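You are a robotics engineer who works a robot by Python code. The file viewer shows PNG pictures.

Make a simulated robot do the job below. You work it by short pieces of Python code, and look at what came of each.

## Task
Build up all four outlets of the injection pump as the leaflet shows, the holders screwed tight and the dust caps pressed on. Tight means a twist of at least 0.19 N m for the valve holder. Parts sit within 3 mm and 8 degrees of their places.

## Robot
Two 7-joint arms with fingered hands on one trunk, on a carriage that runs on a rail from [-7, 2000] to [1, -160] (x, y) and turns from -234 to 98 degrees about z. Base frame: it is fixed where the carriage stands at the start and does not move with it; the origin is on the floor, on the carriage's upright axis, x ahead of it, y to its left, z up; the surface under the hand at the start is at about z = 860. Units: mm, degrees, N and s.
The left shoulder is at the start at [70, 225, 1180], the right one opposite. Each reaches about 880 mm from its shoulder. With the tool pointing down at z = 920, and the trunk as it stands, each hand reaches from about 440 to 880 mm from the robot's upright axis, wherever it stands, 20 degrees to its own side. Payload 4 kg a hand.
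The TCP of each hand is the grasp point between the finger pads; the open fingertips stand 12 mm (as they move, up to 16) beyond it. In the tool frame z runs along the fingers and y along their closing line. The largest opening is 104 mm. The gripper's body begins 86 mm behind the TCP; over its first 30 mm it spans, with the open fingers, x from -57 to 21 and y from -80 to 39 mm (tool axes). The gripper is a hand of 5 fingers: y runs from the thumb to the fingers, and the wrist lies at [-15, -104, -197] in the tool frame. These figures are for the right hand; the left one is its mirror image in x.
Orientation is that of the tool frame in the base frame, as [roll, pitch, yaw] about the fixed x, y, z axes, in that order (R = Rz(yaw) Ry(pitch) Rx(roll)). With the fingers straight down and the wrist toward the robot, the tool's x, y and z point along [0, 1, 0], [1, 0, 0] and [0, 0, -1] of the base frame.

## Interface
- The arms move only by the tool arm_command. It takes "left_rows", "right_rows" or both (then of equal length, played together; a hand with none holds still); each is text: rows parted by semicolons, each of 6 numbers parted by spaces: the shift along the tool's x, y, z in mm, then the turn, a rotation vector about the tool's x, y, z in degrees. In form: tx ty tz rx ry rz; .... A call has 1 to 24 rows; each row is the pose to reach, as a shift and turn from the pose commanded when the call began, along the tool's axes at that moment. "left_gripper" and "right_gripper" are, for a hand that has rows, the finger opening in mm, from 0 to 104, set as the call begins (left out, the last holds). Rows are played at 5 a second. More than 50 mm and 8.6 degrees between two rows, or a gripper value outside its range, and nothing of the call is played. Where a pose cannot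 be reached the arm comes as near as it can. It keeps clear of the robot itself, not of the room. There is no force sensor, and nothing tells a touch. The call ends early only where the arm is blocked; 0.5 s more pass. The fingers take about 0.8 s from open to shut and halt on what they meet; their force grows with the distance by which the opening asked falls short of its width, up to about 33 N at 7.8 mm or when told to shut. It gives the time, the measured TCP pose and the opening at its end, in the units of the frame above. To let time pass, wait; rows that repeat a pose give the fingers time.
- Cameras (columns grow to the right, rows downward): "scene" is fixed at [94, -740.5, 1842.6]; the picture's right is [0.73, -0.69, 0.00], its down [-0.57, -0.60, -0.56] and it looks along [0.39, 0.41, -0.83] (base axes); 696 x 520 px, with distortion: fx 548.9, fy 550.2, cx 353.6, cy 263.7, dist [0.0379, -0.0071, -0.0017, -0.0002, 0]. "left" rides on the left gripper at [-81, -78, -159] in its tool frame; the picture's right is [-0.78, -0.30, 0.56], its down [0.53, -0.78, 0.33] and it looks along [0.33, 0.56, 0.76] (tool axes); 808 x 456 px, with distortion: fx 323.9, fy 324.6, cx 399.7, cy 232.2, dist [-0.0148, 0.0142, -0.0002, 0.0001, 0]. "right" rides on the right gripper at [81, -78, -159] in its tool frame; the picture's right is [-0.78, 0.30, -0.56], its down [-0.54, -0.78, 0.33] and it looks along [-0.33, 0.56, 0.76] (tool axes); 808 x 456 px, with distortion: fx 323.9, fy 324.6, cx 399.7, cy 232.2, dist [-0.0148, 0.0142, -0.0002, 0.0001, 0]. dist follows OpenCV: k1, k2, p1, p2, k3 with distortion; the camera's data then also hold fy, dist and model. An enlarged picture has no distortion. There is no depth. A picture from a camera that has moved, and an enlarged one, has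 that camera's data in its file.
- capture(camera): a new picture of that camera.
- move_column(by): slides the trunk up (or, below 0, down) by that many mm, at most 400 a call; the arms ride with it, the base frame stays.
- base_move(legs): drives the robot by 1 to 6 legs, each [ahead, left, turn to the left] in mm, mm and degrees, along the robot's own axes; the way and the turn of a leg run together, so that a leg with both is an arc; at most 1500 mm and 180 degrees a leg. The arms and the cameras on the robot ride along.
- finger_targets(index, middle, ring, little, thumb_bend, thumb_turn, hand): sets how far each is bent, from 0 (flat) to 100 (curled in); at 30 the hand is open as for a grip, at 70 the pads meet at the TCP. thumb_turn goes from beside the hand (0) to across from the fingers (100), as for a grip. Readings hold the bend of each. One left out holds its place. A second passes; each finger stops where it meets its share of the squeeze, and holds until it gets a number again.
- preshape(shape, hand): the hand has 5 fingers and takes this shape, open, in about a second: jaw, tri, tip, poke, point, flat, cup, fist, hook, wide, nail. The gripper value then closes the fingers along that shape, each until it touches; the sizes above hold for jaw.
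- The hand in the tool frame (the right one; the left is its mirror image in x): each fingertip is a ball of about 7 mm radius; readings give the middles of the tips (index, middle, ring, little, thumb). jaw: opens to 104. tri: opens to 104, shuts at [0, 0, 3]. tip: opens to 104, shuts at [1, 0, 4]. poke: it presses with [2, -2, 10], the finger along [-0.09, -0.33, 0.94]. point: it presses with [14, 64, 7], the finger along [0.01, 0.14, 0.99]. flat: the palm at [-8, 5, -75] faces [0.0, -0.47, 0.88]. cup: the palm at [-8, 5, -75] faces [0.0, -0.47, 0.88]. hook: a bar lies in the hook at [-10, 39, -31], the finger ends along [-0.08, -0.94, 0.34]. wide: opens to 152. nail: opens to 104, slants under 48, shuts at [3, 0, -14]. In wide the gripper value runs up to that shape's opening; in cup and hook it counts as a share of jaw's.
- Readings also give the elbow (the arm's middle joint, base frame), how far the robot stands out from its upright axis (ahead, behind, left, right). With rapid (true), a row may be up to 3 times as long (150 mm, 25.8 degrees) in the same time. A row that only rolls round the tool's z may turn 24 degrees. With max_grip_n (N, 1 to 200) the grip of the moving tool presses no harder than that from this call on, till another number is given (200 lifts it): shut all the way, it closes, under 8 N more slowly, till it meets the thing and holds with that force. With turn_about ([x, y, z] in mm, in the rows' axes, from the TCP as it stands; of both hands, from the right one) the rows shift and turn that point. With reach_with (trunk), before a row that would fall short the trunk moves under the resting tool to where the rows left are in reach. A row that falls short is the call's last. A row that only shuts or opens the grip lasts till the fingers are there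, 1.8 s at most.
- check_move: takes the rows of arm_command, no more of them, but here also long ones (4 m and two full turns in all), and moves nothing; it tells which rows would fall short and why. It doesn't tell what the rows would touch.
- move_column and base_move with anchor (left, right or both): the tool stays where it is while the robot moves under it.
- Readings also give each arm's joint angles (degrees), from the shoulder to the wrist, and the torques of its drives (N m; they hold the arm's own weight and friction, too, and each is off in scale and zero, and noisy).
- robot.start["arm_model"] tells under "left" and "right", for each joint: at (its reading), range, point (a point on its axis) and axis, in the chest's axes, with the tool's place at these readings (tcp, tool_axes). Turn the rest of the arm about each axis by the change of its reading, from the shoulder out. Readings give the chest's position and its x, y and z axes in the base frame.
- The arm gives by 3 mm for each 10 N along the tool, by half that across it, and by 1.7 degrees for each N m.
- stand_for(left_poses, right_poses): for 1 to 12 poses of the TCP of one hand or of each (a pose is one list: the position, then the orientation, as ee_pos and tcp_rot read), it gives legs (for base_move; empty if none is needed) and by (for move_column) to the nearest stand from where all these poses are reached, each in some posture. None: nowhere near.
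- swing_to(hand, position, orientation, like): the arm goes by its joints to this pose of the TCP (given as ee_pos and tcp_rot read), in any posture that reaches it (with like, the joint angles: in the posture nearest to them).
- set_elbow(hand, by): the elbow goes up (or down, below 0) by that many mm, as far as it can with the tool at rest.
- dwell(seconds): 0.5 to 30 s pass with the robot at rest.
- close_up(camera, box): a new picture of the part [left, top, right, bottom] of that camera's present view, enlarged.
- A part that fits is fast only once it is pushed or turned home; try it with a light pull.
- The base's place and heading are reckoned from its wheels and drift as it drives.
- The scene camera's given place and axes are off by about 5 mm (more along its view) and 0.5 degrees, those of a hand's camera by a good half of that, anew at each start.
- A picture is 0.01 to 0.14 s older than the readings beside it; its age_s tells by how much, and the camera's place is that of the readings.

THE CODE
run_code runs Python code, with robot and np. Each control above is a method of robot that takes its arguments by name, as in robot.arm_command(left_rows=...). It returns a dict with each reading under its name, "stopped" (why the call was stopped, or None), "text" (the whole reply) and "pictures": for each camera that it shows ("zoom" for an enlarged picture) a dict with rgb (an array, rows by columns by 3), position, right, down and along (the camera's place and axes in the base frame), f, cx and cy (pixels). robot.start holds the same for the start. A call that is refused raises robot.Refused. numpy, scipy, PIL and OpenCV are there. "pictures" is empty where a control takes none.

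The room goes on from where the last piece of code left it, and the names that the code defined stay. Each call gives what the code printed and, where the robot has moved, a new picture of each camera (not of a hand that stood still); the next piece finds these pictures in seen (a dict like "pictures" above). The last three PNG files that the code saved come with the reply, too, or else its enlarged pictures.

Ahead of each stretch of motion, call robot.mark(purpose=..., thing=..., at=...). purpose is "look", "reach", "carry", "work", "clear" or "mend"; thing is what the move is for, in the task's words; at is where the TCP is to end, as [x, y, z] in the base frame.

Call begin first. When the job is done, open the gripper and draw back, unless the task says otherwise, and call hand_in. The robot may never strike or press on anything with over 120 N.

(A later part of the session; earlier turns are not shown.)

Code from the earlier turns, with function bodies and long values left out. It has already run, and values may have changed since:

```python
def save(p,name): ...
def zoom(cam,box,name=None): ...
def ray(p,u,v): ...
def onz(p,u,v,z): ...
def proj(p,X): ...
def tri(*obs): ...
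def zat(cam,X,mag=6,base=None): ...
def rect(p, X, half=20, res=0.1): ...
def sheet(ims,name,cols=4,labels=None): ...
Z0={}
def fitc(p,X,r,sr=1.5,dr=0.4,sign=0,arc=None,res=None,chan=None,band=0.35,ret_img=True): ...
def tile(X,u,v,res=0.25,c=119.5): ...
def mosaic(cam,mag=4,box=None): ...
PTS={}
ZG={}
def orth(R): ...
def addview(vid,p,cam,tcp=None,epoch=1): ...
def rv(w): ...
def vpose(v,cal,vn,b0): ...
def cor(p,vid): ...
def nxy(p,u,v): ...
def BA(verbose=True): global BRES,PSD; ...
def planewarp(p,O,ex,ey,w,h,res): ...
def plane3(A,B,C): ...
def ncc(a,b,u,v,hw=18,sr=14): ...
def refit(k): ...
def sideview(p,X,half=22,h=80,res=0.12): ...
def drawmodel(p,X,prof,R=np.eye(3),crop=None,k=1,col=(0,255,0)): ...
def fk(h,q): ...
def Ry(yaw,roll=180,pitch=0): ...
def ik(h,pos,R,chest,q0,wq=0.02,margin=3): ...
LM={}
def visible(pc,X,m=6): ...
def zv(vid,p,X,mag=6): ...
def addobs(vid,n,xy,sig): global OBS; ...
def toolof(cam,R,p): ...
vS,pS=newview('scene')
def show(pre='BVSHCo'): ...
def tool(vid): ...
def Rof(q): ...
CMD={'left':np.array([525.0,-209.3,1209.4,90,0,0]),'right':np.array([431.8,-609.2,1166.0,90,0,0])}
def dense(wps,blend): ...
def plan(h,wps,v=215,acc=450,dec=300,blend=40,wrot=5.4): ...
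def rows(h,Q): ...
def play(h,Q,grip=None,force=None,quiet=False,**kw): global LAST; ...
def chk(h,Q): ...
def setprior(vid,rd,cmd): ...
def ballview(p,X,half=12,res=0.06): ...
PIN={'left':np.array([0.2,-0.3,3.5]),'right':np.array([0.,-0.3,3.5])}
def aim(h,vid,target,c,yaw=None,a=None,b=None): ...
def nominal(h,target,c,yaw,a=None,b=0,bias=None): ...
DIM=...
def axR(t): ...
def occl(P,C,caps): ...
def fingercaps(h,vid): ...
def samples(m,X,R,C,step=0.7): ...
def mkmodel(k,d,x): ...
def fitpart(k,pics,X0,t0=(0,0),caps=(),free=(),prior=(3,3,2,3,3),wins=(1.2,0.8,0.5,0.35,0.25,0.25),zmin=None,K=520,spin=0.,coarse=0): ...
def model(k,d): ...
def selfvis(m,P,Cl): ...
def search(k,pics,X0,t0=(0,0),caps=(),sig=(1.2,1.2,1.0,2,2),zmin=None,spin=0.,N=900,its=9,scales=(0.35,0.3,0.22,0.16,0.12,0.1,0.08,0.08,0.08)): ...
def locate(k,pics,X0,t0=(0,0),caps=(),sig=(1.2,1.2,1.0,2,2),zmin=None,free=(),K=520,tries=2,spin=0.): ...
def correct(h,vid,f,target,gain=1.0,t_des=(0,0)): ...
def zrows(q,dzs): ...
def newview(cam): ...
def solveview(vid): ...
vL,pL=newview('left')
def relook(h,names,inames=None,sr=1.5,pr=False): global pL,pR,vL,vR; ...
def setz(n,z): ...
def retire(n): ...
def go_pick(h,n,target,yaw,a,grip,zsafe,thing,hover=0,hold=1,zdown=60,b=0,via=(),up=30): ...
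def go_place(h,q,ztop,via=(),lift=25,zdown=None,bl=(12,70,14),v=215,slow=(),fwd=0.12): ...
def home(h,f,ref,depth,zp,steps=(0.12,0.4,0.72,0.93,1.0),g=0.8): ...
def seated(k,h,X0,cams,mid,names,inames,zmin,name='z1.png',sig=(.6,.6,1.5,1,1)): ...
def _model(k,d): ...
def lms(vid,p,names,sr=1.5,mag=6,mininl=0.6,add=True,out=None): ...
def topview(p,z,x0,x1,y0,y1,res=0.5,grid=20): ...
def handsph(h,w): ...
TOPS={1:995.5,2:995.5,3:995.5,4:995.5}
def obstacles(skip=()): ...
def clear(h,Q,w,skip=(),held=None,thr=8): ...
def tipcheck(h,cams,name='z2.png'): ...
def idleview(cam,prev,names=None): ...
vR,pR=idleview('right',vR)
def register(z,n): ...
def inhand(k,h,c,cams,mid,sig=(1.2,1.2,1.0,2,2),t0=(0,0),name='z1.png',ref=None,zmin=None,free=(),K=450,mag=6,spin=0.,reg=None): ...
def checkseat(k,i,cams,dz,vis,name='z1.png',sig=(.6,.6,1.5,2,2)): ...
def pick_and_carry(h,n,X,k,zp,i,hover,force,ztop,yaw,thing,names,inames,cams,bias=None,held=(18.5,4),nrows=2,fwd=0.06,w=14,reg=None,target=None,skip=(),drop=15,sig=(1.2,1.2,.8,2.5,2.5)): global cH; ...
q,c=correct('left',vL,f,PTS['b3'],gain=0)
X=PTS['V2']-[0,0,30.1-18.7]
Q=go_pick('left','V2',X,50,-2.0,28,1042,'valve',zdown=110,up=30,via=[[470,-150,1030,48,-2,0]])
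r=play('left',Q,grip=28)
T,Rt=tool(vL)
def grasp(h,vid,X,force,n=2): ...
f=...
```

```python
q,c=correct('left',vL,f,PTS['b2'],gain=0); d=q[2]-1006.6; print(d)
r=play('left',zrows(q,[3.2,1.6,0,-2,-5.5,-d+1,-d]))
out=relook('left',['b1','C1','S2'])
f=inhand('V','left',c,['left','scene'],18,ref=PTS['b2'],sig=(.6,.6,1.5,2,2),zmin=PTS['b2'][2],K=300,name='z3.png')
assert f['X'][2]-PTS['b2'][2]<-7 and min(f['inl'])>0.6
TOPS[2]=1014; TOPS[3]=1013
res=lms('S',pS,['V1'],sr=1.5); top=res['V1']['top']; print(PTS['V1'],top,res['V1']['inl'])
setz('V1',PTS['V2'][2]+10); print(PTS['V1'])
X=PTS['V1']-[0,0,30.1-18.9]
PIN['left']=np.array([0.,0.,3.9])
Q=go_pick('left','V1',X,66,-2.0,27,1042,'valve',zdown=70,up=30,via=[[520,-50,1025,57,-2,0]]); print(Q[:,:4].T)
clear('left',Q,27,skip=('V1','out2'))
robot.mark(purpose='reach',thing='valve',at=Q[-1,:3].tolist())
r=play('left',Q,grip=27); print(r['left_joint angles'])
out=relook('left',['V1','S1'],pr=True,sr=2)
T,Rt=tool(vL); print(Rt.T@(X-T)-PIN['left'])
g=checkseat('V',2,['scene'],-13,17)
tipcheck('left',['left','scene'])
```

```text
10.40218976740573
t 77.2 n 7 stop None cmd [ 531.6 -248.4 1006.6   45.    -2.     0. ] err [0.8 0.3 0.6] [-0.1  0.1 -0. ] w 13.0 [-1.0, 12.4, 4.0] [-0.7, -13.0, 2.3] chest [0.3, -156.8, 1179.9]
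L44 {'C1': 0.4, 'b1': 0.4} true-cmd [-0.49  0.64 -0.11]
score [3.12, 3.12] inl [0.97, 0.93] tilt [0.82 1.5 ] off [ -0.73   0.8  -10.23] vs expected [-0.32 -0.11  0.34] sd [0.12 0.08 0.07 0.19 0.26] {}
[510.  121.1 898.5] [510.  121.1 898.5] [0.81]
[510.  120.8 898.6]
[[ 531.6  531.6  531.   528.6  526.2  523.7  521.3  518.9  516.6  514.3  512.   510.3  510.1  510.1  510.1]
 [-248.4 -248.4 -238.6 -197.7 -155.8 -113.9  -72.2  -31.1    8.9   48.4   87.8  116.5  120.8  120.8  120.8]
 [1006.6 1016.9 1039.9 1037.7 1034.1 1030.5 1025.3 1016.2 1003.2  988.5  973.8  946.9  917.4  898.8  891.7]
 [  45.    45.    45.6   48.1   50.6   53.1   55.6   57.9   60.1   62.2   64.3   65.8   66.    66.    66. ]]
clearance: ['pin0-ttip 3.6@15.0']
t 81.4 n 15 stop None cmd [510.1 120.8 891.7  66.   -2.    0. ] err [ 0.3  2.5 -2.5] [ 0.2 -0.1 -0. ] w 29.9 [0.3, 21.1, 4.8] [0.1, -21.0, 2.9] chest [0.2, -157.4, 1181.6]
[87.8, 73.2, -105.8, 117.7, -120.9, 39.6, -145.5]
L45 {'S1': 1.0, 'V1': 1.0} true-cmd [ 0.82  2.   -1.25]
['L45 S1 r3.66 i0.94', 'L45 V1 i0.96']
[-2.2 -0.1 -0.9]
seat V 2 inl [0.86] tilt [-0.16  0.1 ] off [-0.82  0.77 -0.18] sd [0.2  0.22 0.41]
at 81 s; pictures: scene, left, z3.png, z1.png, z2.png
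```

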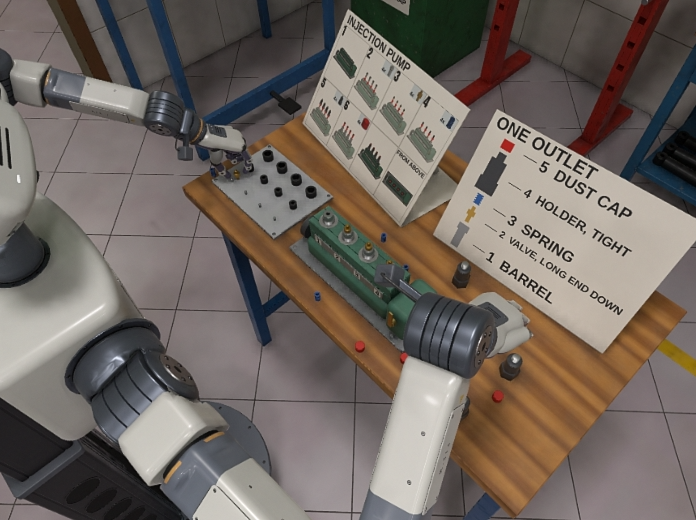

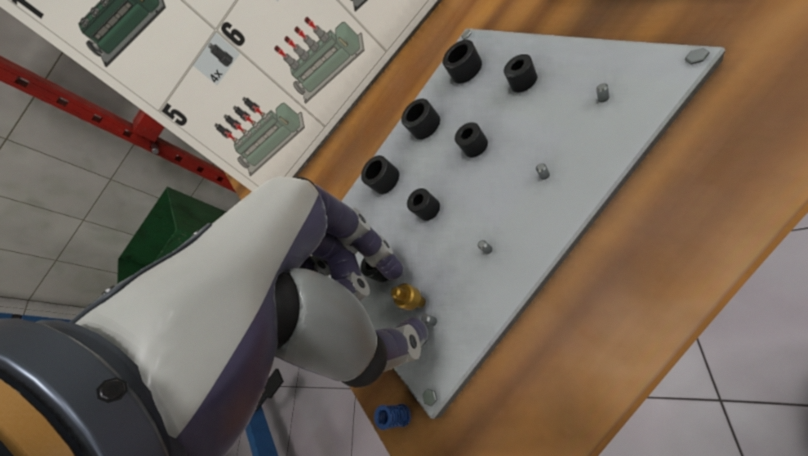

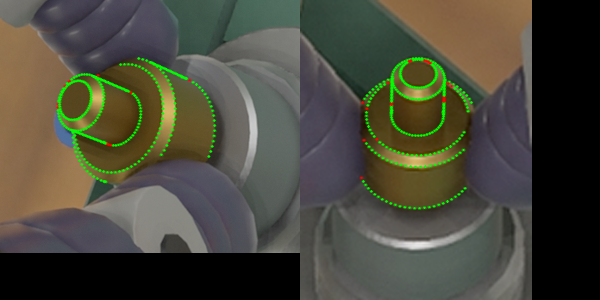

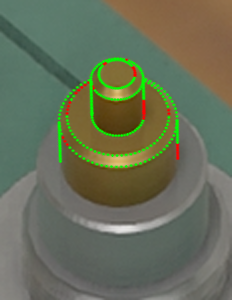

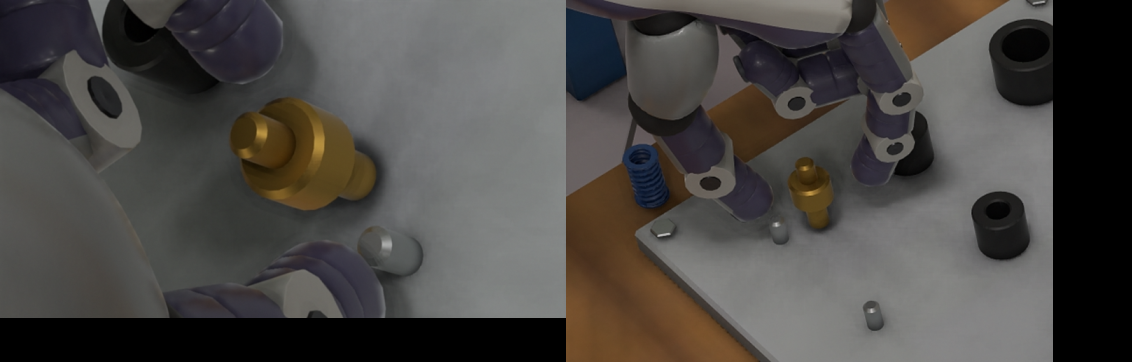

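```python
q=aim('left',vL,X,PIN['left']); print(q-CMD['left'])
r=play('left',[q])
out=relook('left',['V1','S1'],pr=True,sr=2)
T,Rt=tool(vL); print(Rt.T@(X-T)-PIN['left'])
tipcheck('left',['left','scene'])
```

```text
[-1.  -2.   0.9  0.   0.   0. ]
t 82.0 n 1 stop None cmd [509.1 118.8 892.5  66.   -2.    0. ] err [ 0.2  2.  -1.5] [ 0.2 -0.1 -0. ] w 29.9 [0.3, 21.1, 4.8] [0.1, -21.0, 2.9] chest [0.3, -157.5, 1181.6]
L46 {'S1': 0.5, 'V1': 0.6} true-cmd [ 0.86  1.21 -0.7 ]
['L46 S1 r3.64 i0.99', 'L46 V1 i0.97']
[ 0.7 -0.4  0.5]
at 82 s; pictures: scene, z2.png
```

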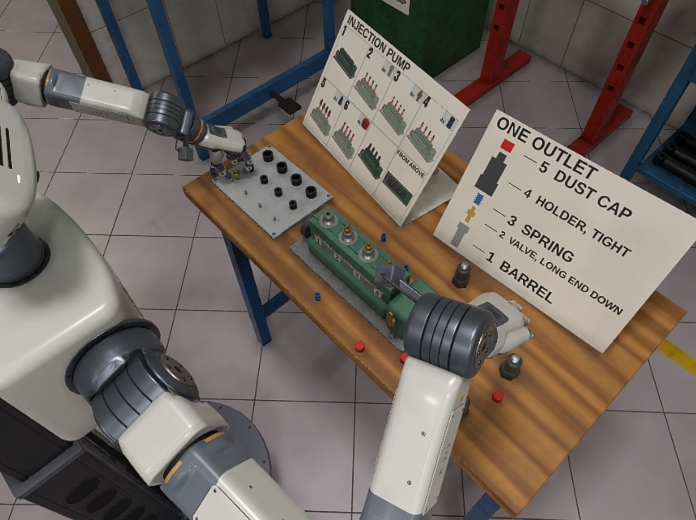

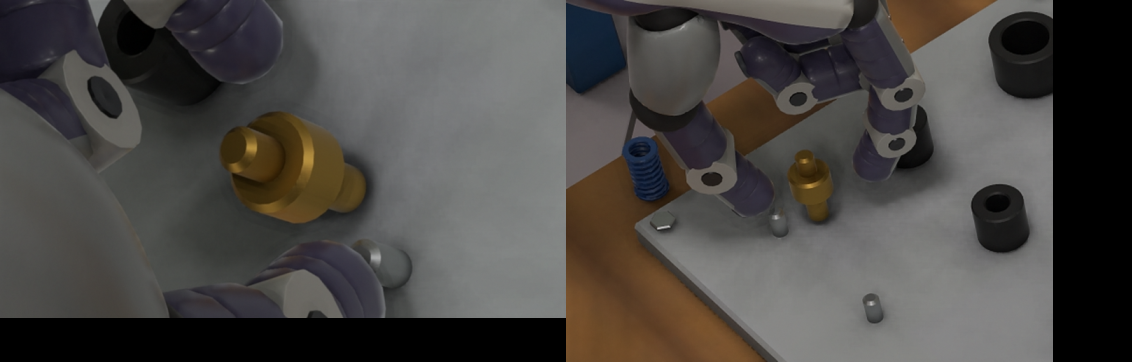

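```python
PIN['left']=np.array([0.4,-0.2,3.5])
PTS['v2']=g['X']+[0,0,30.1]; LM['v2']=dict(model='V',vis=17)
f=pick_and_carry('left','V1',X,'V',18.9,1,4,5,1042,45,'valve',['b1','C1','C2','S2','S3'],None,['left','scene'],reg='b1',nrows=0)
```

```text
t 83.8 n 1 stop None cmd [509.1 118.8 892.5  66.   -2.    0. ] err [-0.2  2.3 -1.5] [ 0.2 -0.1 -0. ] w 12.3 [-0.9, 10.1, 4.2] [0.0, -15.2, 2.3] chest [0.1, -157.4, 1181.6]
clearance: ['tray-held 2.5@0.0', 'pin0-ttip 3.8@0.0', 'out1-held 4.7@14.0']
t 87.0 n 14 stop None cmd [ 531.2 -190.5 1022.2   45.    -2.     0. ] err [-0.8  1.4 -0. ] [-0.  -0.  -0.1] w 13.1 [-1.2, 11.0, 4.9] [-0.4, -13.3, 2.1] chest [0.0, -155.2, 1180.9]
L47 {'C1': 1.1, 'C2': 0.8, 'S2': 0.6, 'S3': 0.4, 'b1': 1.7} true-cmd [-0.6   1.15 -0.71]
['L47 C1 r8.61 i0.70', 'L47 C2 r8.52 i0.81', 'L47 S2 r3.67 i0.90', 'L47 S3 r3.63 i0.96', 'L47 b1 i0.82']
score [3.1, 3.11] inl [0.96, 0.92] tilt [-0.19 -0.15] off [-1.1   1.33  3.09] vs expected [-0.14 -0.58  0.18] sd [0.06 0.05 0.06 0.12 0.14] {}
at 87 s; pictures: scene, left, z1.png
```

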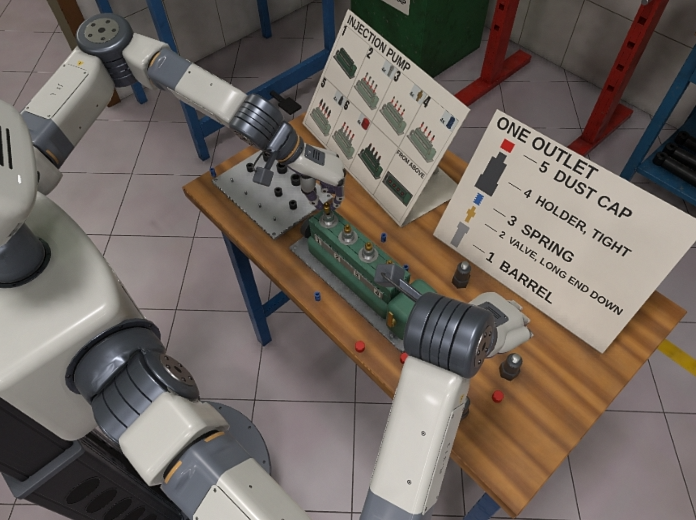

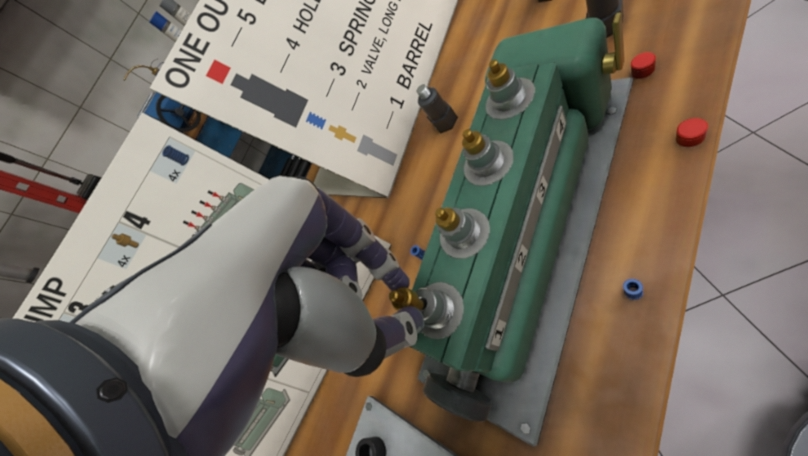

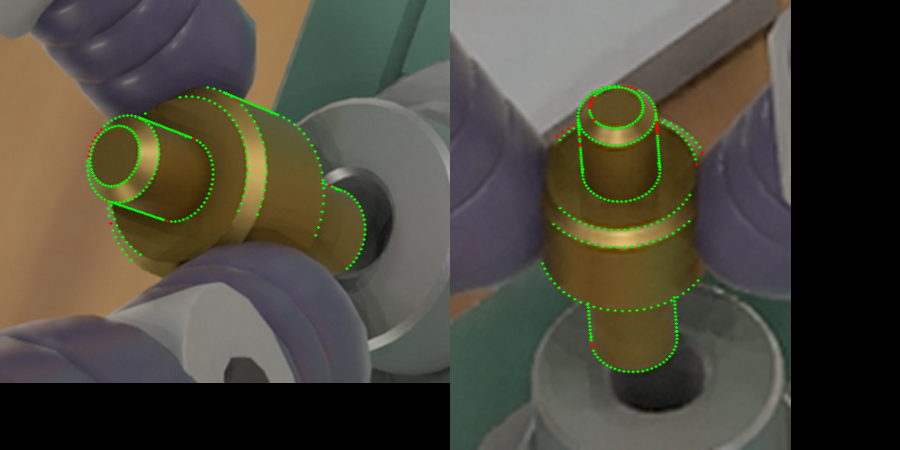

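```python
q,c=correct('left',vL,f,PTS['b1']+[0,0.2,0],gain=0); d=q[2]-1007.0; print(d)
r=play('left',zrows(q,[2.8,1.8,0.3,-1.8,-6,-d+1.2,-d]))
out=relook('left',['C1','S2','S3','v2'])
f=inhand('V','left',c,['left','scene'],18,ref=PTS['b1'],sig=(.6,.6,1.5,2,2),zmin=PTS['b1'][2],K=300,name='z3.png')
# spring's size from the stored views
DIM['S'].update(L=20.,r=6.0,ri=3.7); ims=[]
for n,ps in (('S3',[cor(Z0['S3','right'],'R0'),cor(Z0['S3','left'],'L0')]),('S2',[cor(Z0['S2','right'],'R0'),zv(vL,pL,PTS['S2'])])):
    g=locate('S',ps,PTS[n]-[0,0,20],sig=(.3,.3,.3,.2,.2),free=('L','r','ri'),K=400); ims+=g['ims']
    with np.printoptions(precision=2): print(n,g['inl'],g['X'],{a:float(b) for a,b in g['dims'].items()})
sheet(ims,'z1.png',4)
```

```text
12.122266391119979
t 88.6 n 7 stop None cmd [ 532.3 -191.6 1007.    45.    -2.     0. ] err [ 0.8  0.4 -0.6] [-0.  -0.  -0.1] w 13.1 [-1.2, 11.0, 4.9] [-0.4, -13.3, 2.1] chest [0.0, -155.4, 1180.9]
L48 {'C1': 0.8, 'S3': 2.0, 'v2': 0.7} true-cmd [0.56 0.45 0.5 ]
score [3.03, 3.03] inl [0.94, 0.9] tilt [-0.   0.1] off [ 0.7  -1.08 -9.97] vs expected [-0.74  0.12 -0.94] sd [0.12 0.08 0.07 0.19 0.27] {}
S3 [1.0, 1.0] [ 641.74 -244.45  858.55] {'L': 19.74, 'r': 6.1, 'ri': 3.64}
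S2 [0.9, 0.87] [ 434.22 -258.35  858.28] {'L': 19.6, 'r': 6.08, 'ri': 3.68}
at 89 s; pictures: scene, left, z3.png, z1.png
```

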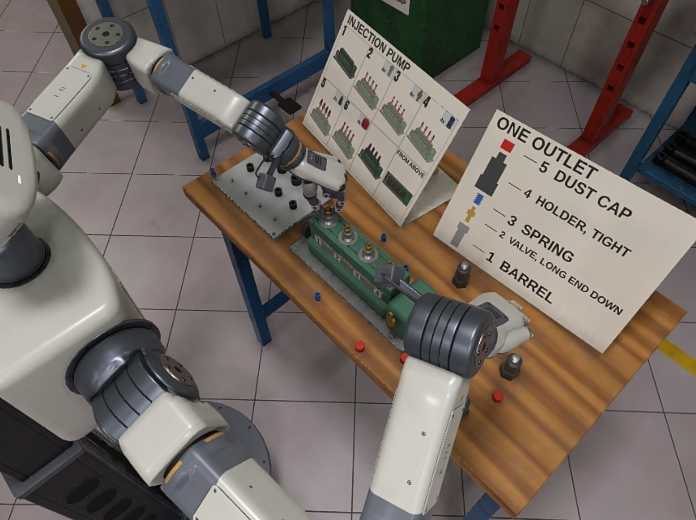

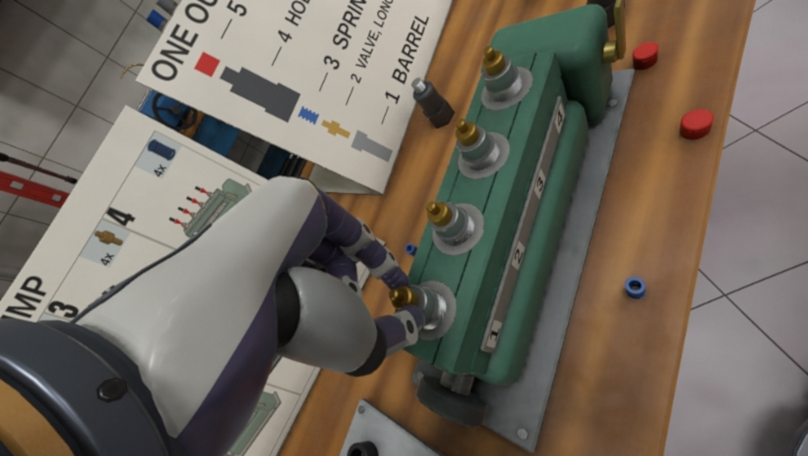

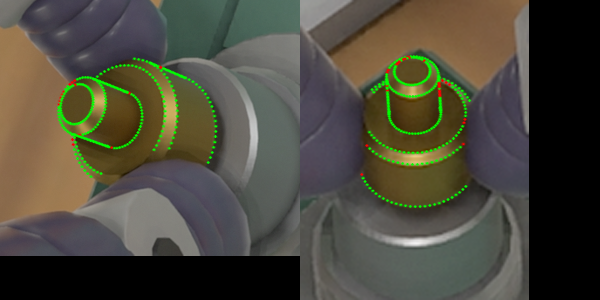

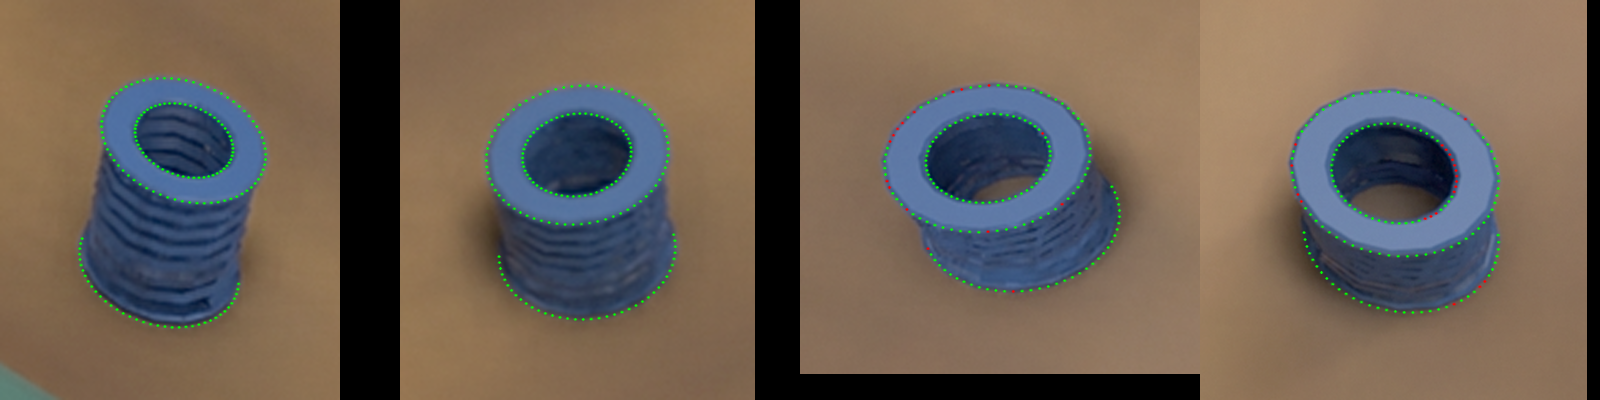

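```python
DIM['S'].update(L=19.8,r=6.1,ri=3.66)
TOPS.update({1:1014,2:1013,3:1013,4:1013})
BA(False); show('S')
PIN['left']=np.array([0.,-0.2,3.8])
for n,yaws in (('S4',(20,25,30,35,40)),('S3',(30,35,40,45)),('S2',(45,60,75)),('S1',(72,80))):
    for y in yaws:
        X=PTS[n]-[0,0,7]
        q=nominal('left',X,PIN['left'],y,a=-2.0); w=q.copy(); w[2]=1040; w0=CMD['left'].copy(); w0[2]=1040
        t=chk('left',np.array([w0,w,q])); qq,e,el=ik('left',X,Ry(y),np.array([0,-156,1180]),np.array([80,20,-90,90,-105,50,-150.]),0.002)
        print(n,y,t[:22].strip(),qq.round(),end=' ')
        keep=CMD['left']; CMD['left']=w; clear('left',[q],26,skip=(n,'table'),thr=14); CMD['left']=keep
```

```text
S1 [478.8 180.1 877.6] S2 [ 433.8 -258.8  877.7] S3 [ 641.5 -244.8  877.6] S4 [ 615.9 -337.1  877.6]
S4 20 left hand would fall s [  92.   -3. -116.   68.  -90.   28. -169.] clearance: ['pbase-ttip 9.7@1.0', 'out3-cam 12.8@1.0']
S4 25 left hand would fall s [  90.   -3. -113.   64.  -90.   31. -169.] clearance: ['pbase-ttip 8.1@1.0', 'plow-tbase 12.0@1.0', 'out2-wrist 11.1@1.0', 'out3-cam 11.4@1.0']
S4 30 left hand would fall s [  88.   -4. -110.   61.  -90.   34. -169.] clearance: ['pbase-ttip 6.6@1.0', 'plow-tbase 9.0@1.0', 'ptop-tbase2 13.6@1.0', 'out2-flange 5.4@1.0', 'out3-cam 11.6@1.0']
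S4 35 every row is in reach [  85.   -5. -104.   57.  -94.   39. -169.] clearance: ['pbase-ttip 5.2@1.0', 'plow-tbase 6.1@1.0', 'ptop-tbase2 10.5@1.0', 'out1-wrist 12.5@1.0', 'out2-flange 0.1@1.0', 'out3-cam 13.2@1.0']
S4 40 every row is in reach [  83.   -4. -100.   59. -103.   42. -160.] clearance: ['pbase-ttip 4.0@1.0', 'plow-tbase 3.5@1.0', 'ptop-tbase2 7.5@1.0', 'out1-wrist 12.4@1.0', 'out2-flange -4.4@1.0', 'out3-flange 7.1@1.0']
S3 30 left hand would fall s [  92.    8. -115.   72.  -90.   30. -169.] clearance: ['out1-cam 2.8@1.0']
S3 35 left hand would fall s [  90.    8. -112.   69.  -90.   33. -169.] clearance: ['out1-cam 7.4@1.0', 'out2-cam 9.0@1.0']
S3 40 every row is in reach [  84.    9. -100.   67.  -99.   41. -167.] clearance: ['out2-cam 5.0@1.0']
S3 45 every row is in reach [  85.    8. -103.   68. -104.   41. -157.] clearance: ['out1-wrist 10.6@1.0', 'out2-cam 3.2@1.0']
S2 45 every row is in reach [  83.   15. -103.  112. -136.   60. -113.] clearance: ['plow-cpip 1.1@1.0', 'ptop-cmcp 7.9@1.0']
S2 60 every row is in reach [  86.   10. -107.  112. -139.   69.  -94.] clearance: ['pbase-idip 12.8@1.0', 'plow-cpip 6.1@1.0', 'ptop-cmcp 13.3@1.0']
S2 75 every row is in reach [  90.    4. -111.  111. -135.   76.  -76.] clearance: ['pbase-idip 11.2@1.0', 'plow-cpip 13.9@1.0']
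S1 72 every row is in reach [  61.   82.  -80.  119. -121.   42. -150.] clearance: ['tray-itip 13.9@1.0']
S1 80 every row is in reach [  58.   81.  -77.  121. -129.   47. -136.] clearance: []
at 89 s; pictures: scene
```

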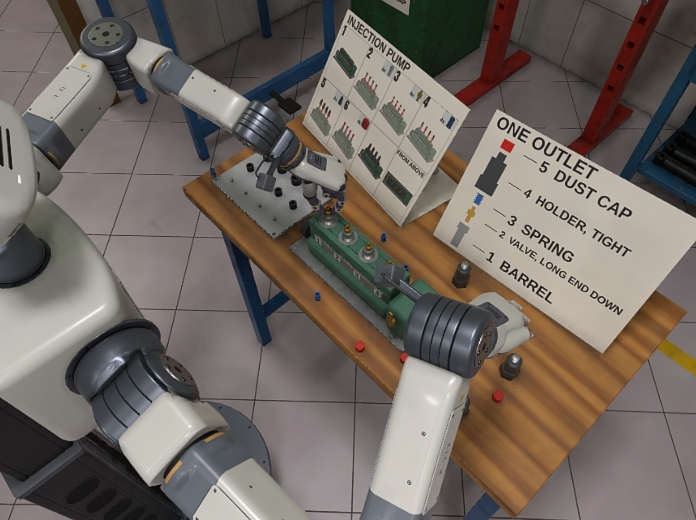

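```python
X=PTS['S2']-[0,0,7]
Q=go_pick('left','S2',X,75,-2.0,26,1042,'spring',zdown=140,up=30); print(Q[:,:4].T)
clear('left',Q,26,skip=('S2','out1'))
robot.mark(purpose='reach',thing='spring',at=Q[-1,:3].tolist())
r=play('left',Q,grip=26); print(r['left_joint angles'])
out=relook('left',['S2','C1','C2'],['C1','C2'],pr=True,sr=2)
T,Rt=tool(vL); print(Rt.T@(X-T)-PIN['left'])
for i in (1,2,3,4):
    g=checkseat('V',i,{1:['scene'],2:['scene'],3:['right','scene'],4:['right']}[i],-13,17,sig=(.6,.6,1.0 if i==3 else 0.6,1,1),name='z1.png' if i==1 else 'tmp.png')
    PTS['v%d'%i]=g['X']+[0,0,30.1]; PTS['v%d'%i][2]=PTS['b1'][2]+17.1; LM['v%d'%i]=dict(model='V',vis=17); ZG['v%d'%i]='v'
tipcheck('left',['left','scene'])
```

```text
[[ 532.3  532.3  525.2  500.7  475.5  450.5  436.4  434.1  434.1  434.1  434.1]
 [-191.6 -191.6 -196.5 -213.2 -230.5 -247.6 -257.3 -258.8 -258.8 -258.8 -258.8]
 [1007.  1016.7 1038.4 1033.3 1025.8 1005.7  968.1  928.7  899.5  881.6  874.9]
 [  45.    45.    47.2   54.6   62.4   70.    74.3   75.    75.    75.    75. ]]
clearance: ['table-ttip 4.9@11.0']
t 91.9 n 11 stop None cmd [ 434.1 -258.8  874.9   75.    -2.     0. ] err [-0.1  0.  -2.4] [-0.  -0.1 -0. ] w 28.6 [0.9, 21.2, 3.1] [-0.4, -19.3, 3.2] chest [0.0, -155.3, 1181.3]
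[90.3, 4.4, -111.1, 112.3, -138.1, 77.4, -74.3]
L49 {'S2': 0.1, 'C1': 0.8} true-cmd [-0.11  0.2  -1.57]
R42 {'C1': 0.0, 'C2': 0.0}
['L49 S2 r3.65 i0.94', 'L49 C1 r8.56 i0.74', 'R42 C1 r8.47 i1.00', 'R42 C2 r8.49 i1.00']
[-0.2  0.  -1.2]
seat V 1 inl [0.86] tilt [-0.12  0.05] off [ 0.33 -0.78 -0.39] sd [0.17 0.19 0.24]
seat V 2 inl [0.87] tilt [-0.28  0.06] off [-0.85  0.58 -0.09] sd [0.16 0.18 0.25]
seat V 3 inl [0.94, 0.85] tilt [-0.03 -0.09] off [ 0.08 -0.35 -0.11] sd [0.12 0.14 0.18]
seat V 4 inl [0.93] tilt [0.1  0.09] off [-0.45  0.24 -0.19] sd [0.15 0.14 0.24]
at 92 s; pictures: scene, left, z1.png, tmp.png, z2.png
```

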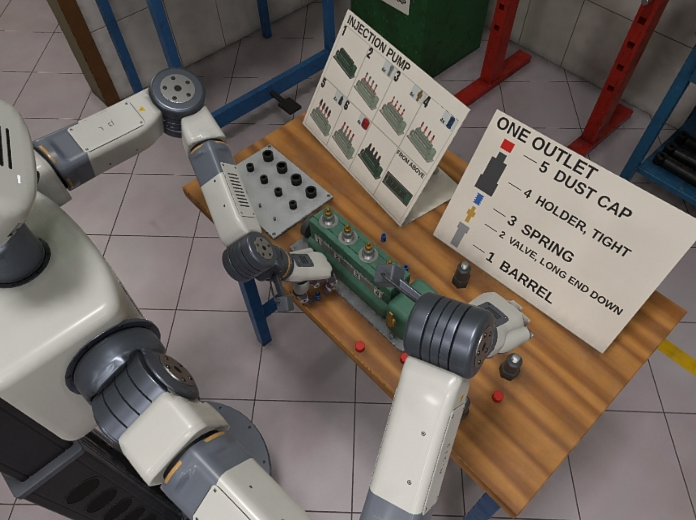

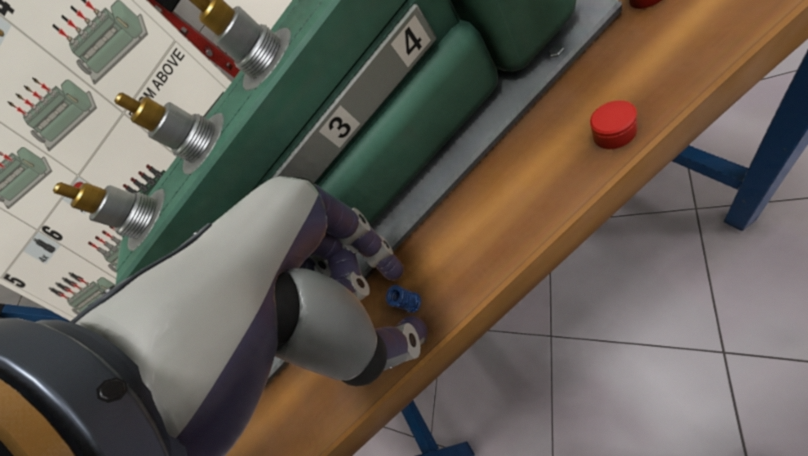

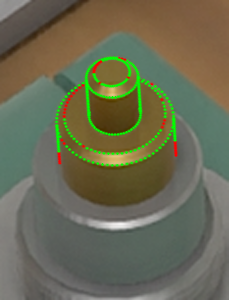

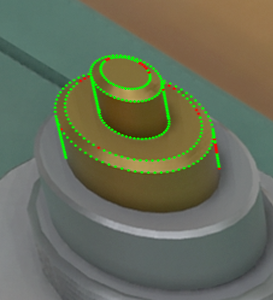

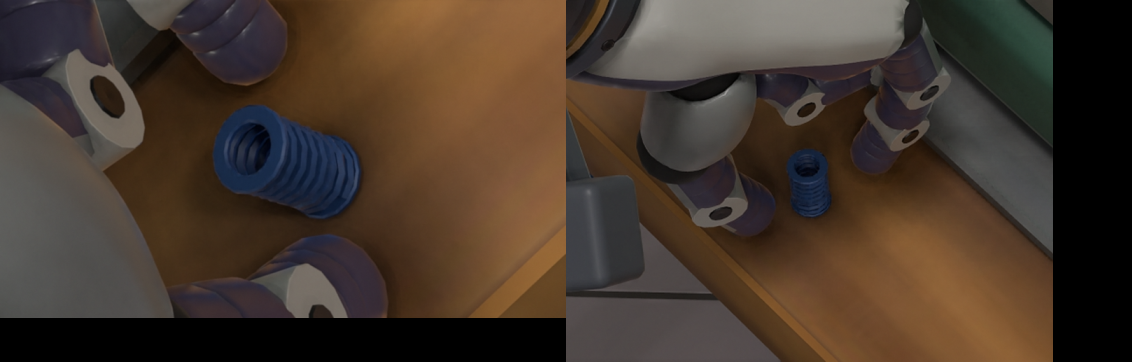

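```python
out=([],[])
lms('S',pS,['v1','v2','v3'],sr=1.0,out=out); lms(vR,pR,['v3','v4'],sr=1.0,out=out); lms(vL,pL,['v2','v3'],sr=1.5,out=out); print(out[1])
BA(False); show('bv'); print(tool(vL)[0]-CMD['left'][:3])
TOPS.update({i:1013 for i in (1,2,3,4)})
PIN['left']=np.array([-0.1,-0.2,3.8])
f=pick_and_carry('left','S2',X,'S',11.8,2,3.5,5,1052,45,'spring',['v1','v2','v3','C1','C2','S3'],None,['left','scene'],reg='v2',nrows=0,held=(12,6),target=PTS['v2'],w=12,drop=11,fwd=0.0)
```

```text
['S v1 i0.86', 'S v2 i0.88', 'S v3 i0.86', 'R42 v3 i0.96', 'R42 v4 i0.92', 'L49 v2 i0.96']
b1 [ 531.3 -190.5  995.2] b2 [ 532.  -249.1  995.2] b3 [ 532.2 -306.8  995.2] b4 [ 532.  -364.6  995.2]
v1 [ 531.5 -191.5 1012.3] v2 [ 531.3 -248.4 1012.3] v3 [ 532.2 -307.2 1012.3] v4 [ 531.4 -364.4 1012.3]
[-0.1  0.2 -1.6]
t 93.6 n 1 stop None cmd [ 434.1 -258.8  874.9   75.    -2.     0. ] err [-0.3  0.2 -2.3] [-0.  -0.1 -0. ] w 9.4 [-1.4, 9.8, 4.4] [0.1, -13.0, 3.1] chest [0.0, -155.4, 1181.3]
clearance: ['out2-held 2.9@12.0']
t 96.5 n 12 stop None cmd [ 531.4 -248.5 1031.4   45.    -2.     0. ] err [ 0.1  1.3 -0.1] [-0.1 -0.1 -0. ] w 9.2 [-1.4, 9.8, 4.4] [0.1, -13.0, 3.1] chest [0.0, -155.4, 1181.3]
L50 {'C1': 0.6, 'C2': 0.5, 'v1': 0.4, 'v2': 0.6, 'v3': 0.3} true-cmd [-0.4   0.47 -0.34]
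['L50 C1 r8.49 i0.86', 'L50 C2 r8.58 i0.76', 'L50 S3 r3.91 i0.19 X', 'L50 v1 i0.96', 'L50 v2 i0.74', 'L50 v3 i0.91']
score [3.7, 3.7] inl [0.95, 0.92] tilt [-0.22 -1.13] off [-1.14  0.14  4.28] vs expected [-0.67 -0.33 -1.14] sd [0.09 0.08 0.09 0.25 0.25] {}
at 97 s; pictures: scene, left, z1.png
```

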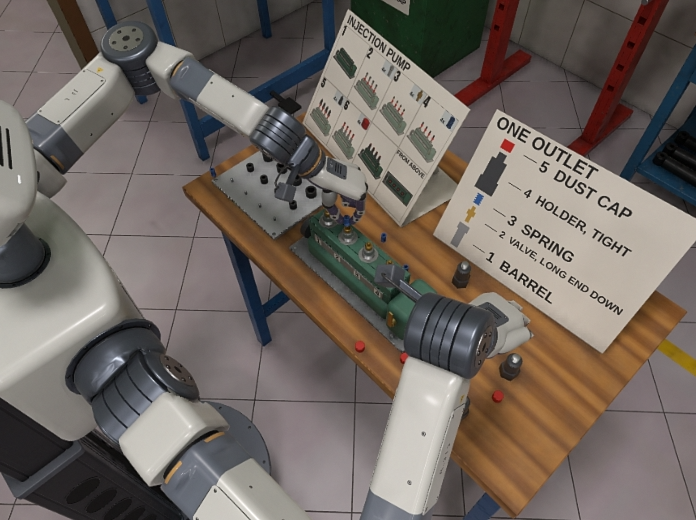

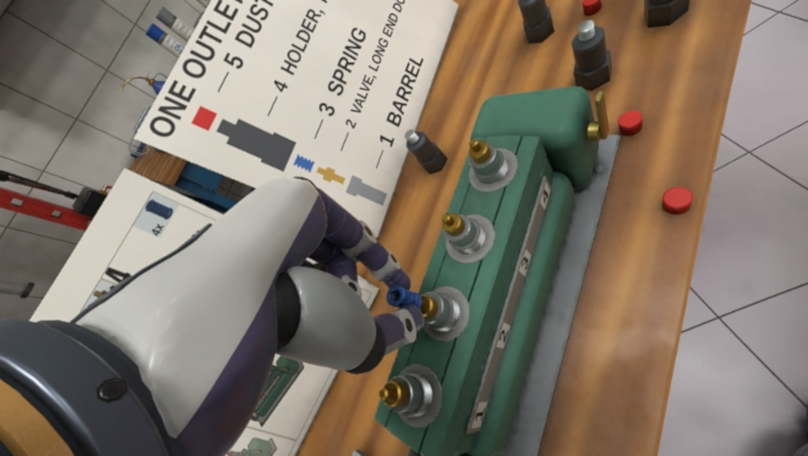

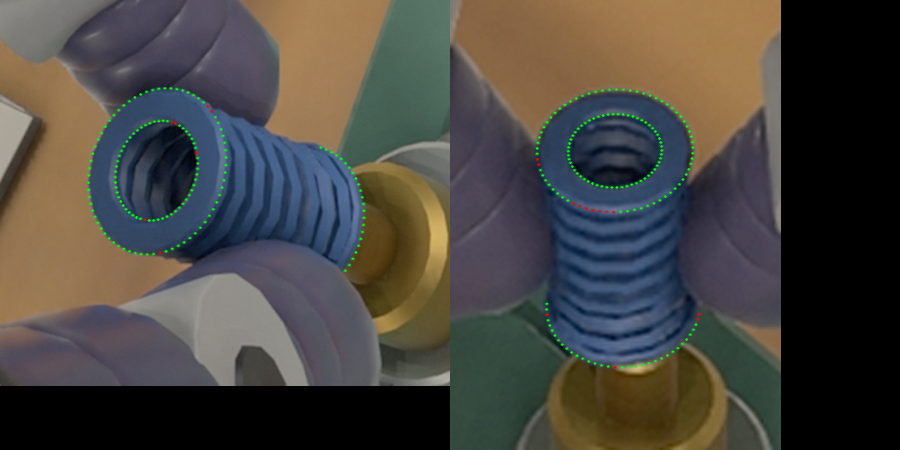

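```python
q,c=correct('left',vL,f,PTS['v2'],gain=0)
r=play('left',zrows(q,[3.3,1.8,0.3,-1.5,-4]))
out=relook('left',['v1','v3','C1'])
f=inhand('S','left',c,['left','scene'],8,ref=PTS['v2'],sig=(.7,.7,1.5,2,2),t0=f['t'],K=400)
```

```text
t 98.0 n 5 stop None cmd [ 532.5 -248.6 1023.1   45.    -2.     0. ] err [-0.3  1.2  0. ] [-0.1  0.   0. ] w 6.5 [-1.1, 10.4, 4.7] [0.1, -13.0, 3.1] chest [0.0, -155.4, 1181.3]
L51 {'C1': 0.4, 'v1': 1.0, 'v3': 0.6} true-cmd [-0.5  -0.1  -0.56]
score [3.63, 3.63] inl [0.92, 0.93] tilt [3.89 1.89] off [-0.03 -0.06 -4.91] vs expected [ 0.41 -0.32  0.68] sd [0.09 0.09 0.09 0.26 0.25] {}
at 98 s; pictures: scene, left, z1.png
```

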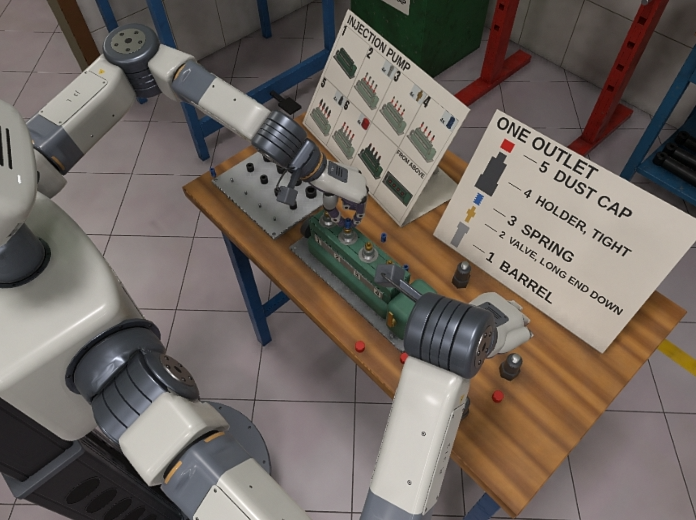

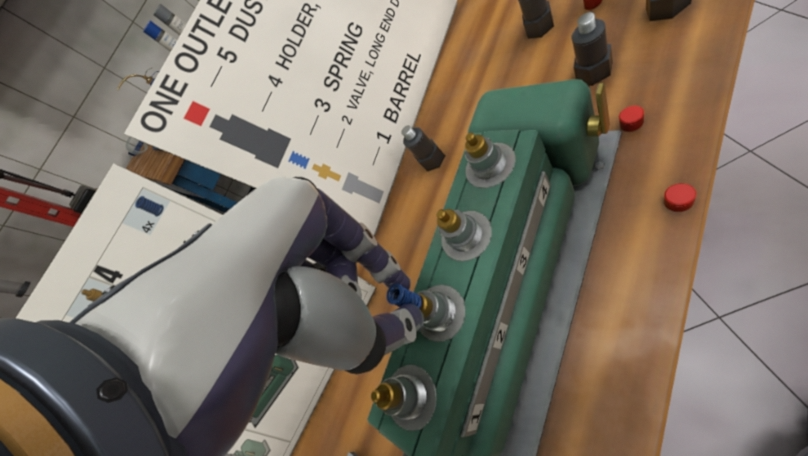

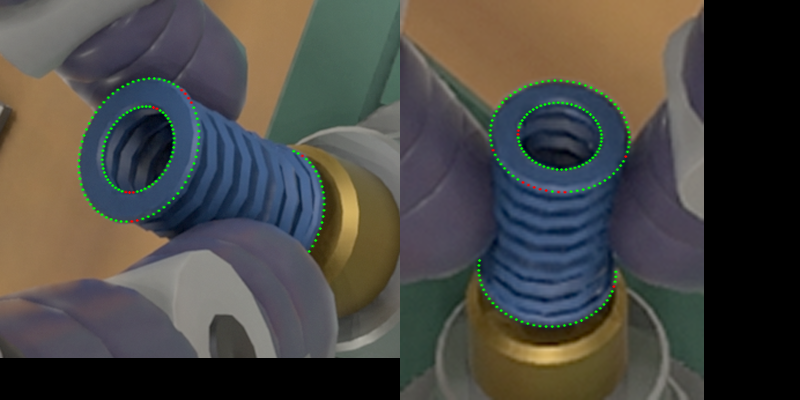

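```python
r=home('left',f,PTS['v2'],7.8,12,steps=(0.5,1.0),g=0.9)
TOPS[2]=1025
X=PTS['S1']-[0,0,7]
PIN['left']=np.array([-0.2,-0.3,3.6])
Q=go_pick('left','S1',X,78,-2.0,26,1050,'spring',zdown=70,up=28,via=[[505,-20,1030,63,-2,0]]); Q[-3:,:3]+=np.array([-0.6,-1.2,0.9])*np.array([[.5],[.9],[1]]); print(Q[:,:4].T)
clear('left',Q,26,skip=('S1','out2'))
robot.mark(purpose='reach',thing='spring',at=Q[-1,:3].tolist())
r=play('left',Q,grip=26); print(r['left_joint angles'])
out=relook('left',['S1'],pr=True,sr=2.5)
T,Rt=tool(vL); print(Rt.T@(X-T)-PIN['left'])
g=checkseat('S',2,['scene'],9.1,25,sig=(.8,.8,1,2,2))
tipcheck('left',['left','scene'])
```

```text
t 98.9 n 2 stop None cmd [ 532.2 -247.8 1020.2   45.    -2.     0. ] err [-0.4 -0.1 -1.8] [-0.1  0.1  0.1] w 8.9 [-1.8, 9.9, 3.6] [0.1, -13.0, 3.1] chest [0.0, -155.4, 1181.3]
[[ 532.2  532.2  530.7  526.   521.2  516.4  511.6  506.7  501.9  497.1  492.3  487.5  482.7  479.6  478.9  478.7  478.6]
 [-247.8 -247.8 -235.1 -196.2 -155.9 -115.6  -75.2  -35.2    3.8   41.6   78.8  116.1  153.1  177.1  179.6  179.1  179. ]
 [1020.2 1030.  1048.6 1045.5 1041.9 1038.4 1034.8 1028.7 1018.3 1003.7  987.9  972.   955.6  926.9  899.4  882.3  875.6]
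 [  45.    45.    46.    49.1   52.3   55.5   58.6   61.8   64.8   67.6   70.4   73.2   76.    77.8   78.    78.    78. ]]
clearance: ['table-ttip 5.6@17.0']
t 103.3 n 17 stop None cmd [478.6 179.  875.6  78.   -2.    0. ] err [-0.5  0.1 -0.7] [ 0.   0.2 -0. ] w 26.2 [-0.4, 20.4, 2.8] [0.4, -21.1, 3.8] chest [0.0, -156.3, 1182.1]
[83.2, 82.7, -104.6, 121.9, -130.3, 40.9, -134.6]
L52 {'S1': 0.3} true-cmd [-0.4   0.56  0.18]
['L52 S1 r3.63 i0.90']
[0.8 0.6 1.5]
seat S 2 inl [0.96] tilt [ 0.39 -0.59] off [-1.16  1.02 -0.12] sd [0.2  0.23 0.37]
at 103 s; pictures: scene, left, z1.png, z2.png
```

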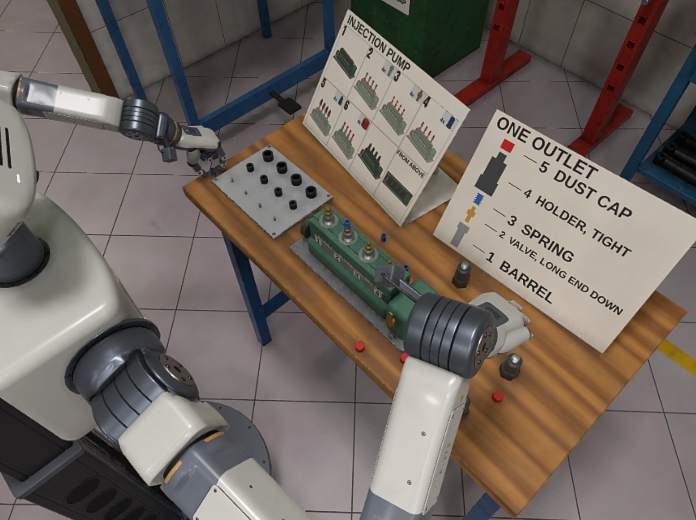

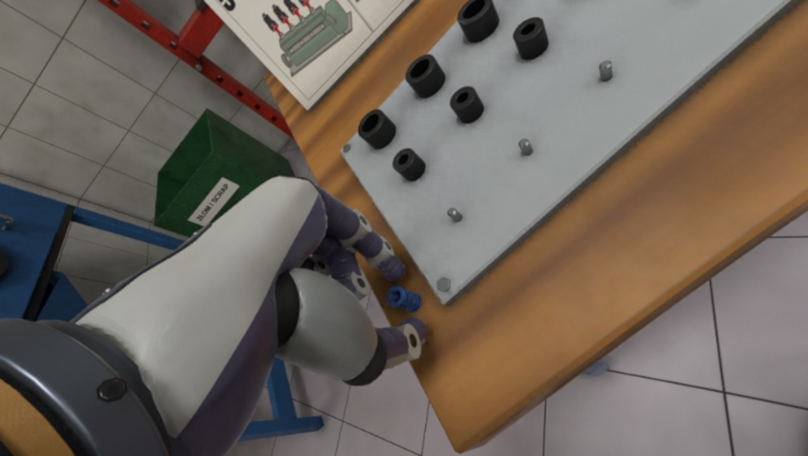

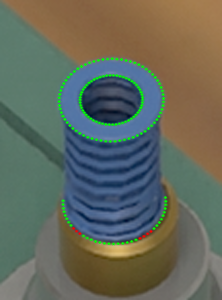

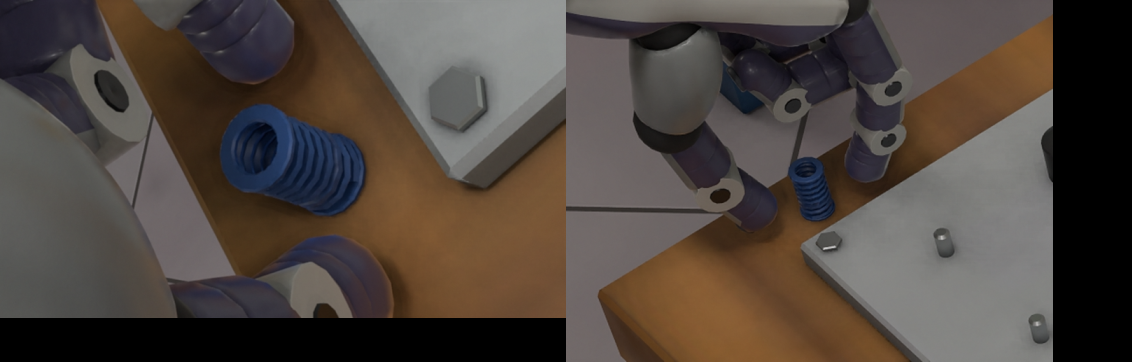

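```python
PIN['left']=np.array([0.3,-0.3,3.6])
PTS['s2']=g['X']+[0,0,19.8]; PTS['s2'][2]=PTS['b2'][2]+9.1+19.8; LM['s2']=dict(r=3.68,s=0.1); ZG['s2']='s'
lms('S',pS,['s2'],sr=1.0)
f=pick_and_carry('left','S1',X,'S',13.5,1,4,5,1054,45,'spring',['v1','v3','v4','C1','C2','S3'],None,['left','scene'],reg='v1',nrows=0,held=(14,6),target=PTS['v1'],w=12,drop=11,fwd=0.1,bias=np.array([-0.4,0.5,-0.3]))
```

```text
t 104.9 n 1 stop None cmd [478.6 179.  875.6  78.   -2.    0. ] err [-0.8 -0.3 -0.2] [0.1 0.2 0. ] w 4.2 [-1.3, 7.3, 5.6] [-0.3, -13.6, 3.2] chest [-0.1, -156.5, 1182.1]
clearance: ['out1-held 3.2@16.0']
t 108.6 n 16 stop None cmd [ 531.8 -192.3 1033.7   45.    -2.     0. ] err [-1.9  0.6 -0.5] [0.1 0.  0.2] w 4.0 [-1.3, 7.3, 5.6] [-0.3, -13.6, 3.2] chest [-0.0, -157.5, 1181.9]
L53 {'C1': 0.6, 'C2': 0.3, 'S3': 0.9, 'v1': 0.5, 'v3': 0.1, 'v4': 0.6} true-cmd [-2.11  1.73  0.25]
['L53 C1 r8.59 i0.68', 'L53 C2 r8.52 i0.82', 'L53 S3 r3.63 i0.93', 'L53 v1 i0.85', 'L53 v3 i0.90', 'L53 v4 i0.95']
score [3.74, 3.74] inl [0.96, 0.88] tilt [ 1.72 -0.24] off [-1.17  3.82  3.78] vs expected [ 2.16 -1.41  0.74] sd [0.1  0.1  0.1  0.29 0.29] {}
at 109 s; pictures: scene, left, z1.png
```

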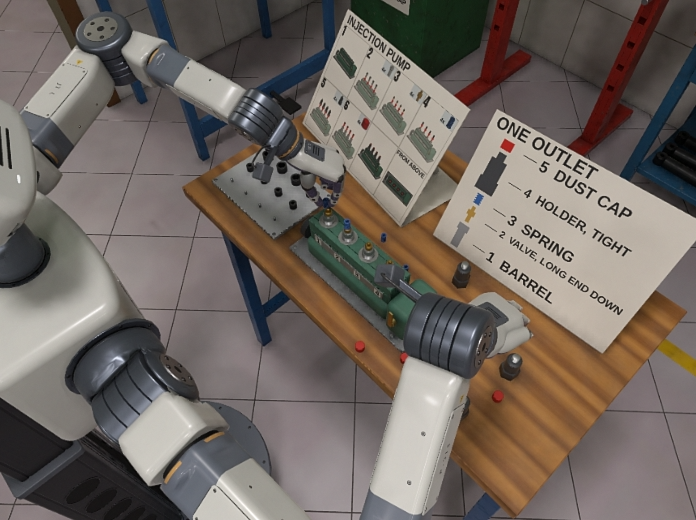

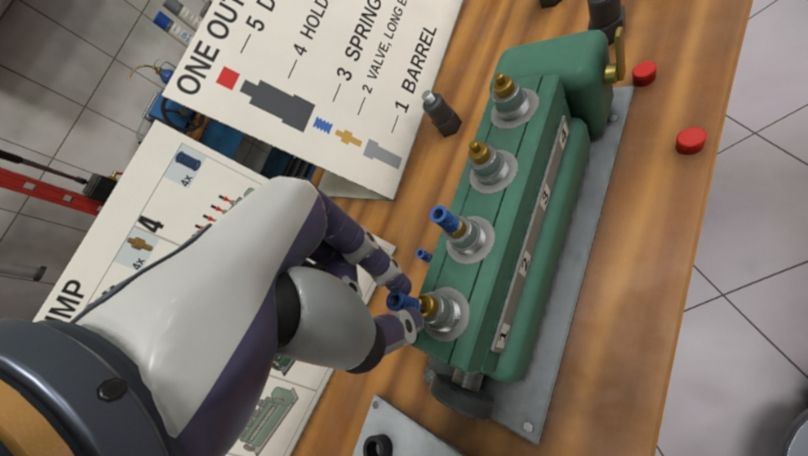

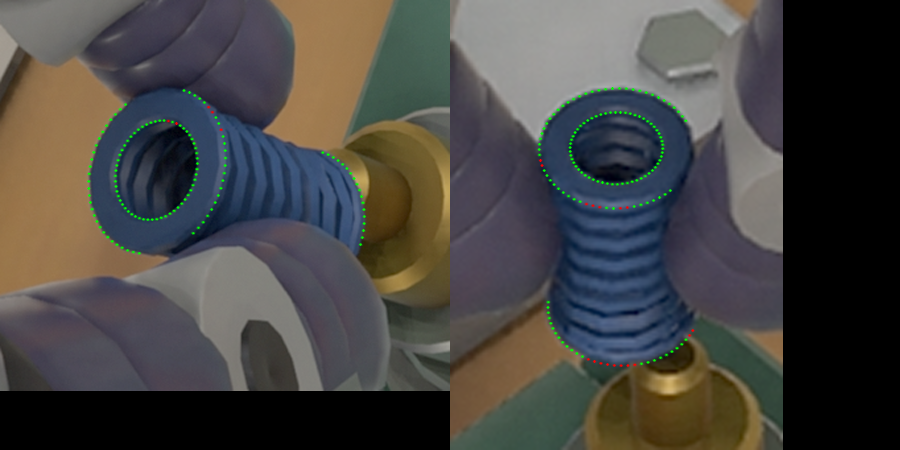

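```python
q,c=correct('left',vL,f,PTS['v1']+[-0.2,0.2,0],gain=0)
r=play('left',zrows(q,[3.6,2.3]))
out=relook('left',['v1','v3','s2','C1'])
f=inhand('S','left',c,['left','scene'],8,ref=PTS['v1'],sig=(1,1,1,2,2),t0=f['t'],K=400,reg='v1')
```

```text
t 109.4 n 2 stop None cmd [ 532.7 -195.9 1032.2   45.    -2.     0. ] err [-2.2  0.5 -0.8] [0.1 0.  0.2] w 4.1 [-1.3, 7.3, 5.6] [-0.3, -13.6, 3.2] chest [-0.2, -157.3, 1181.9]
L54 {'s2': 1.6, 'C1': 1.1, 'v1': 0.6, 'v3': 0.9} true-cmd [-1.33  0.42 -0.5 ]
score [3.68, 3.68] inl [0.92, 0.77] tilt [ 1.49 -0.05] off [-0.14 -1.34  1.96] vs expected [-0.65 -0.34 -0.43] sd [0.11 0.1  0.11 0.28 0.29] {}
at 109 s; pictures: scene, left, z1.png
```

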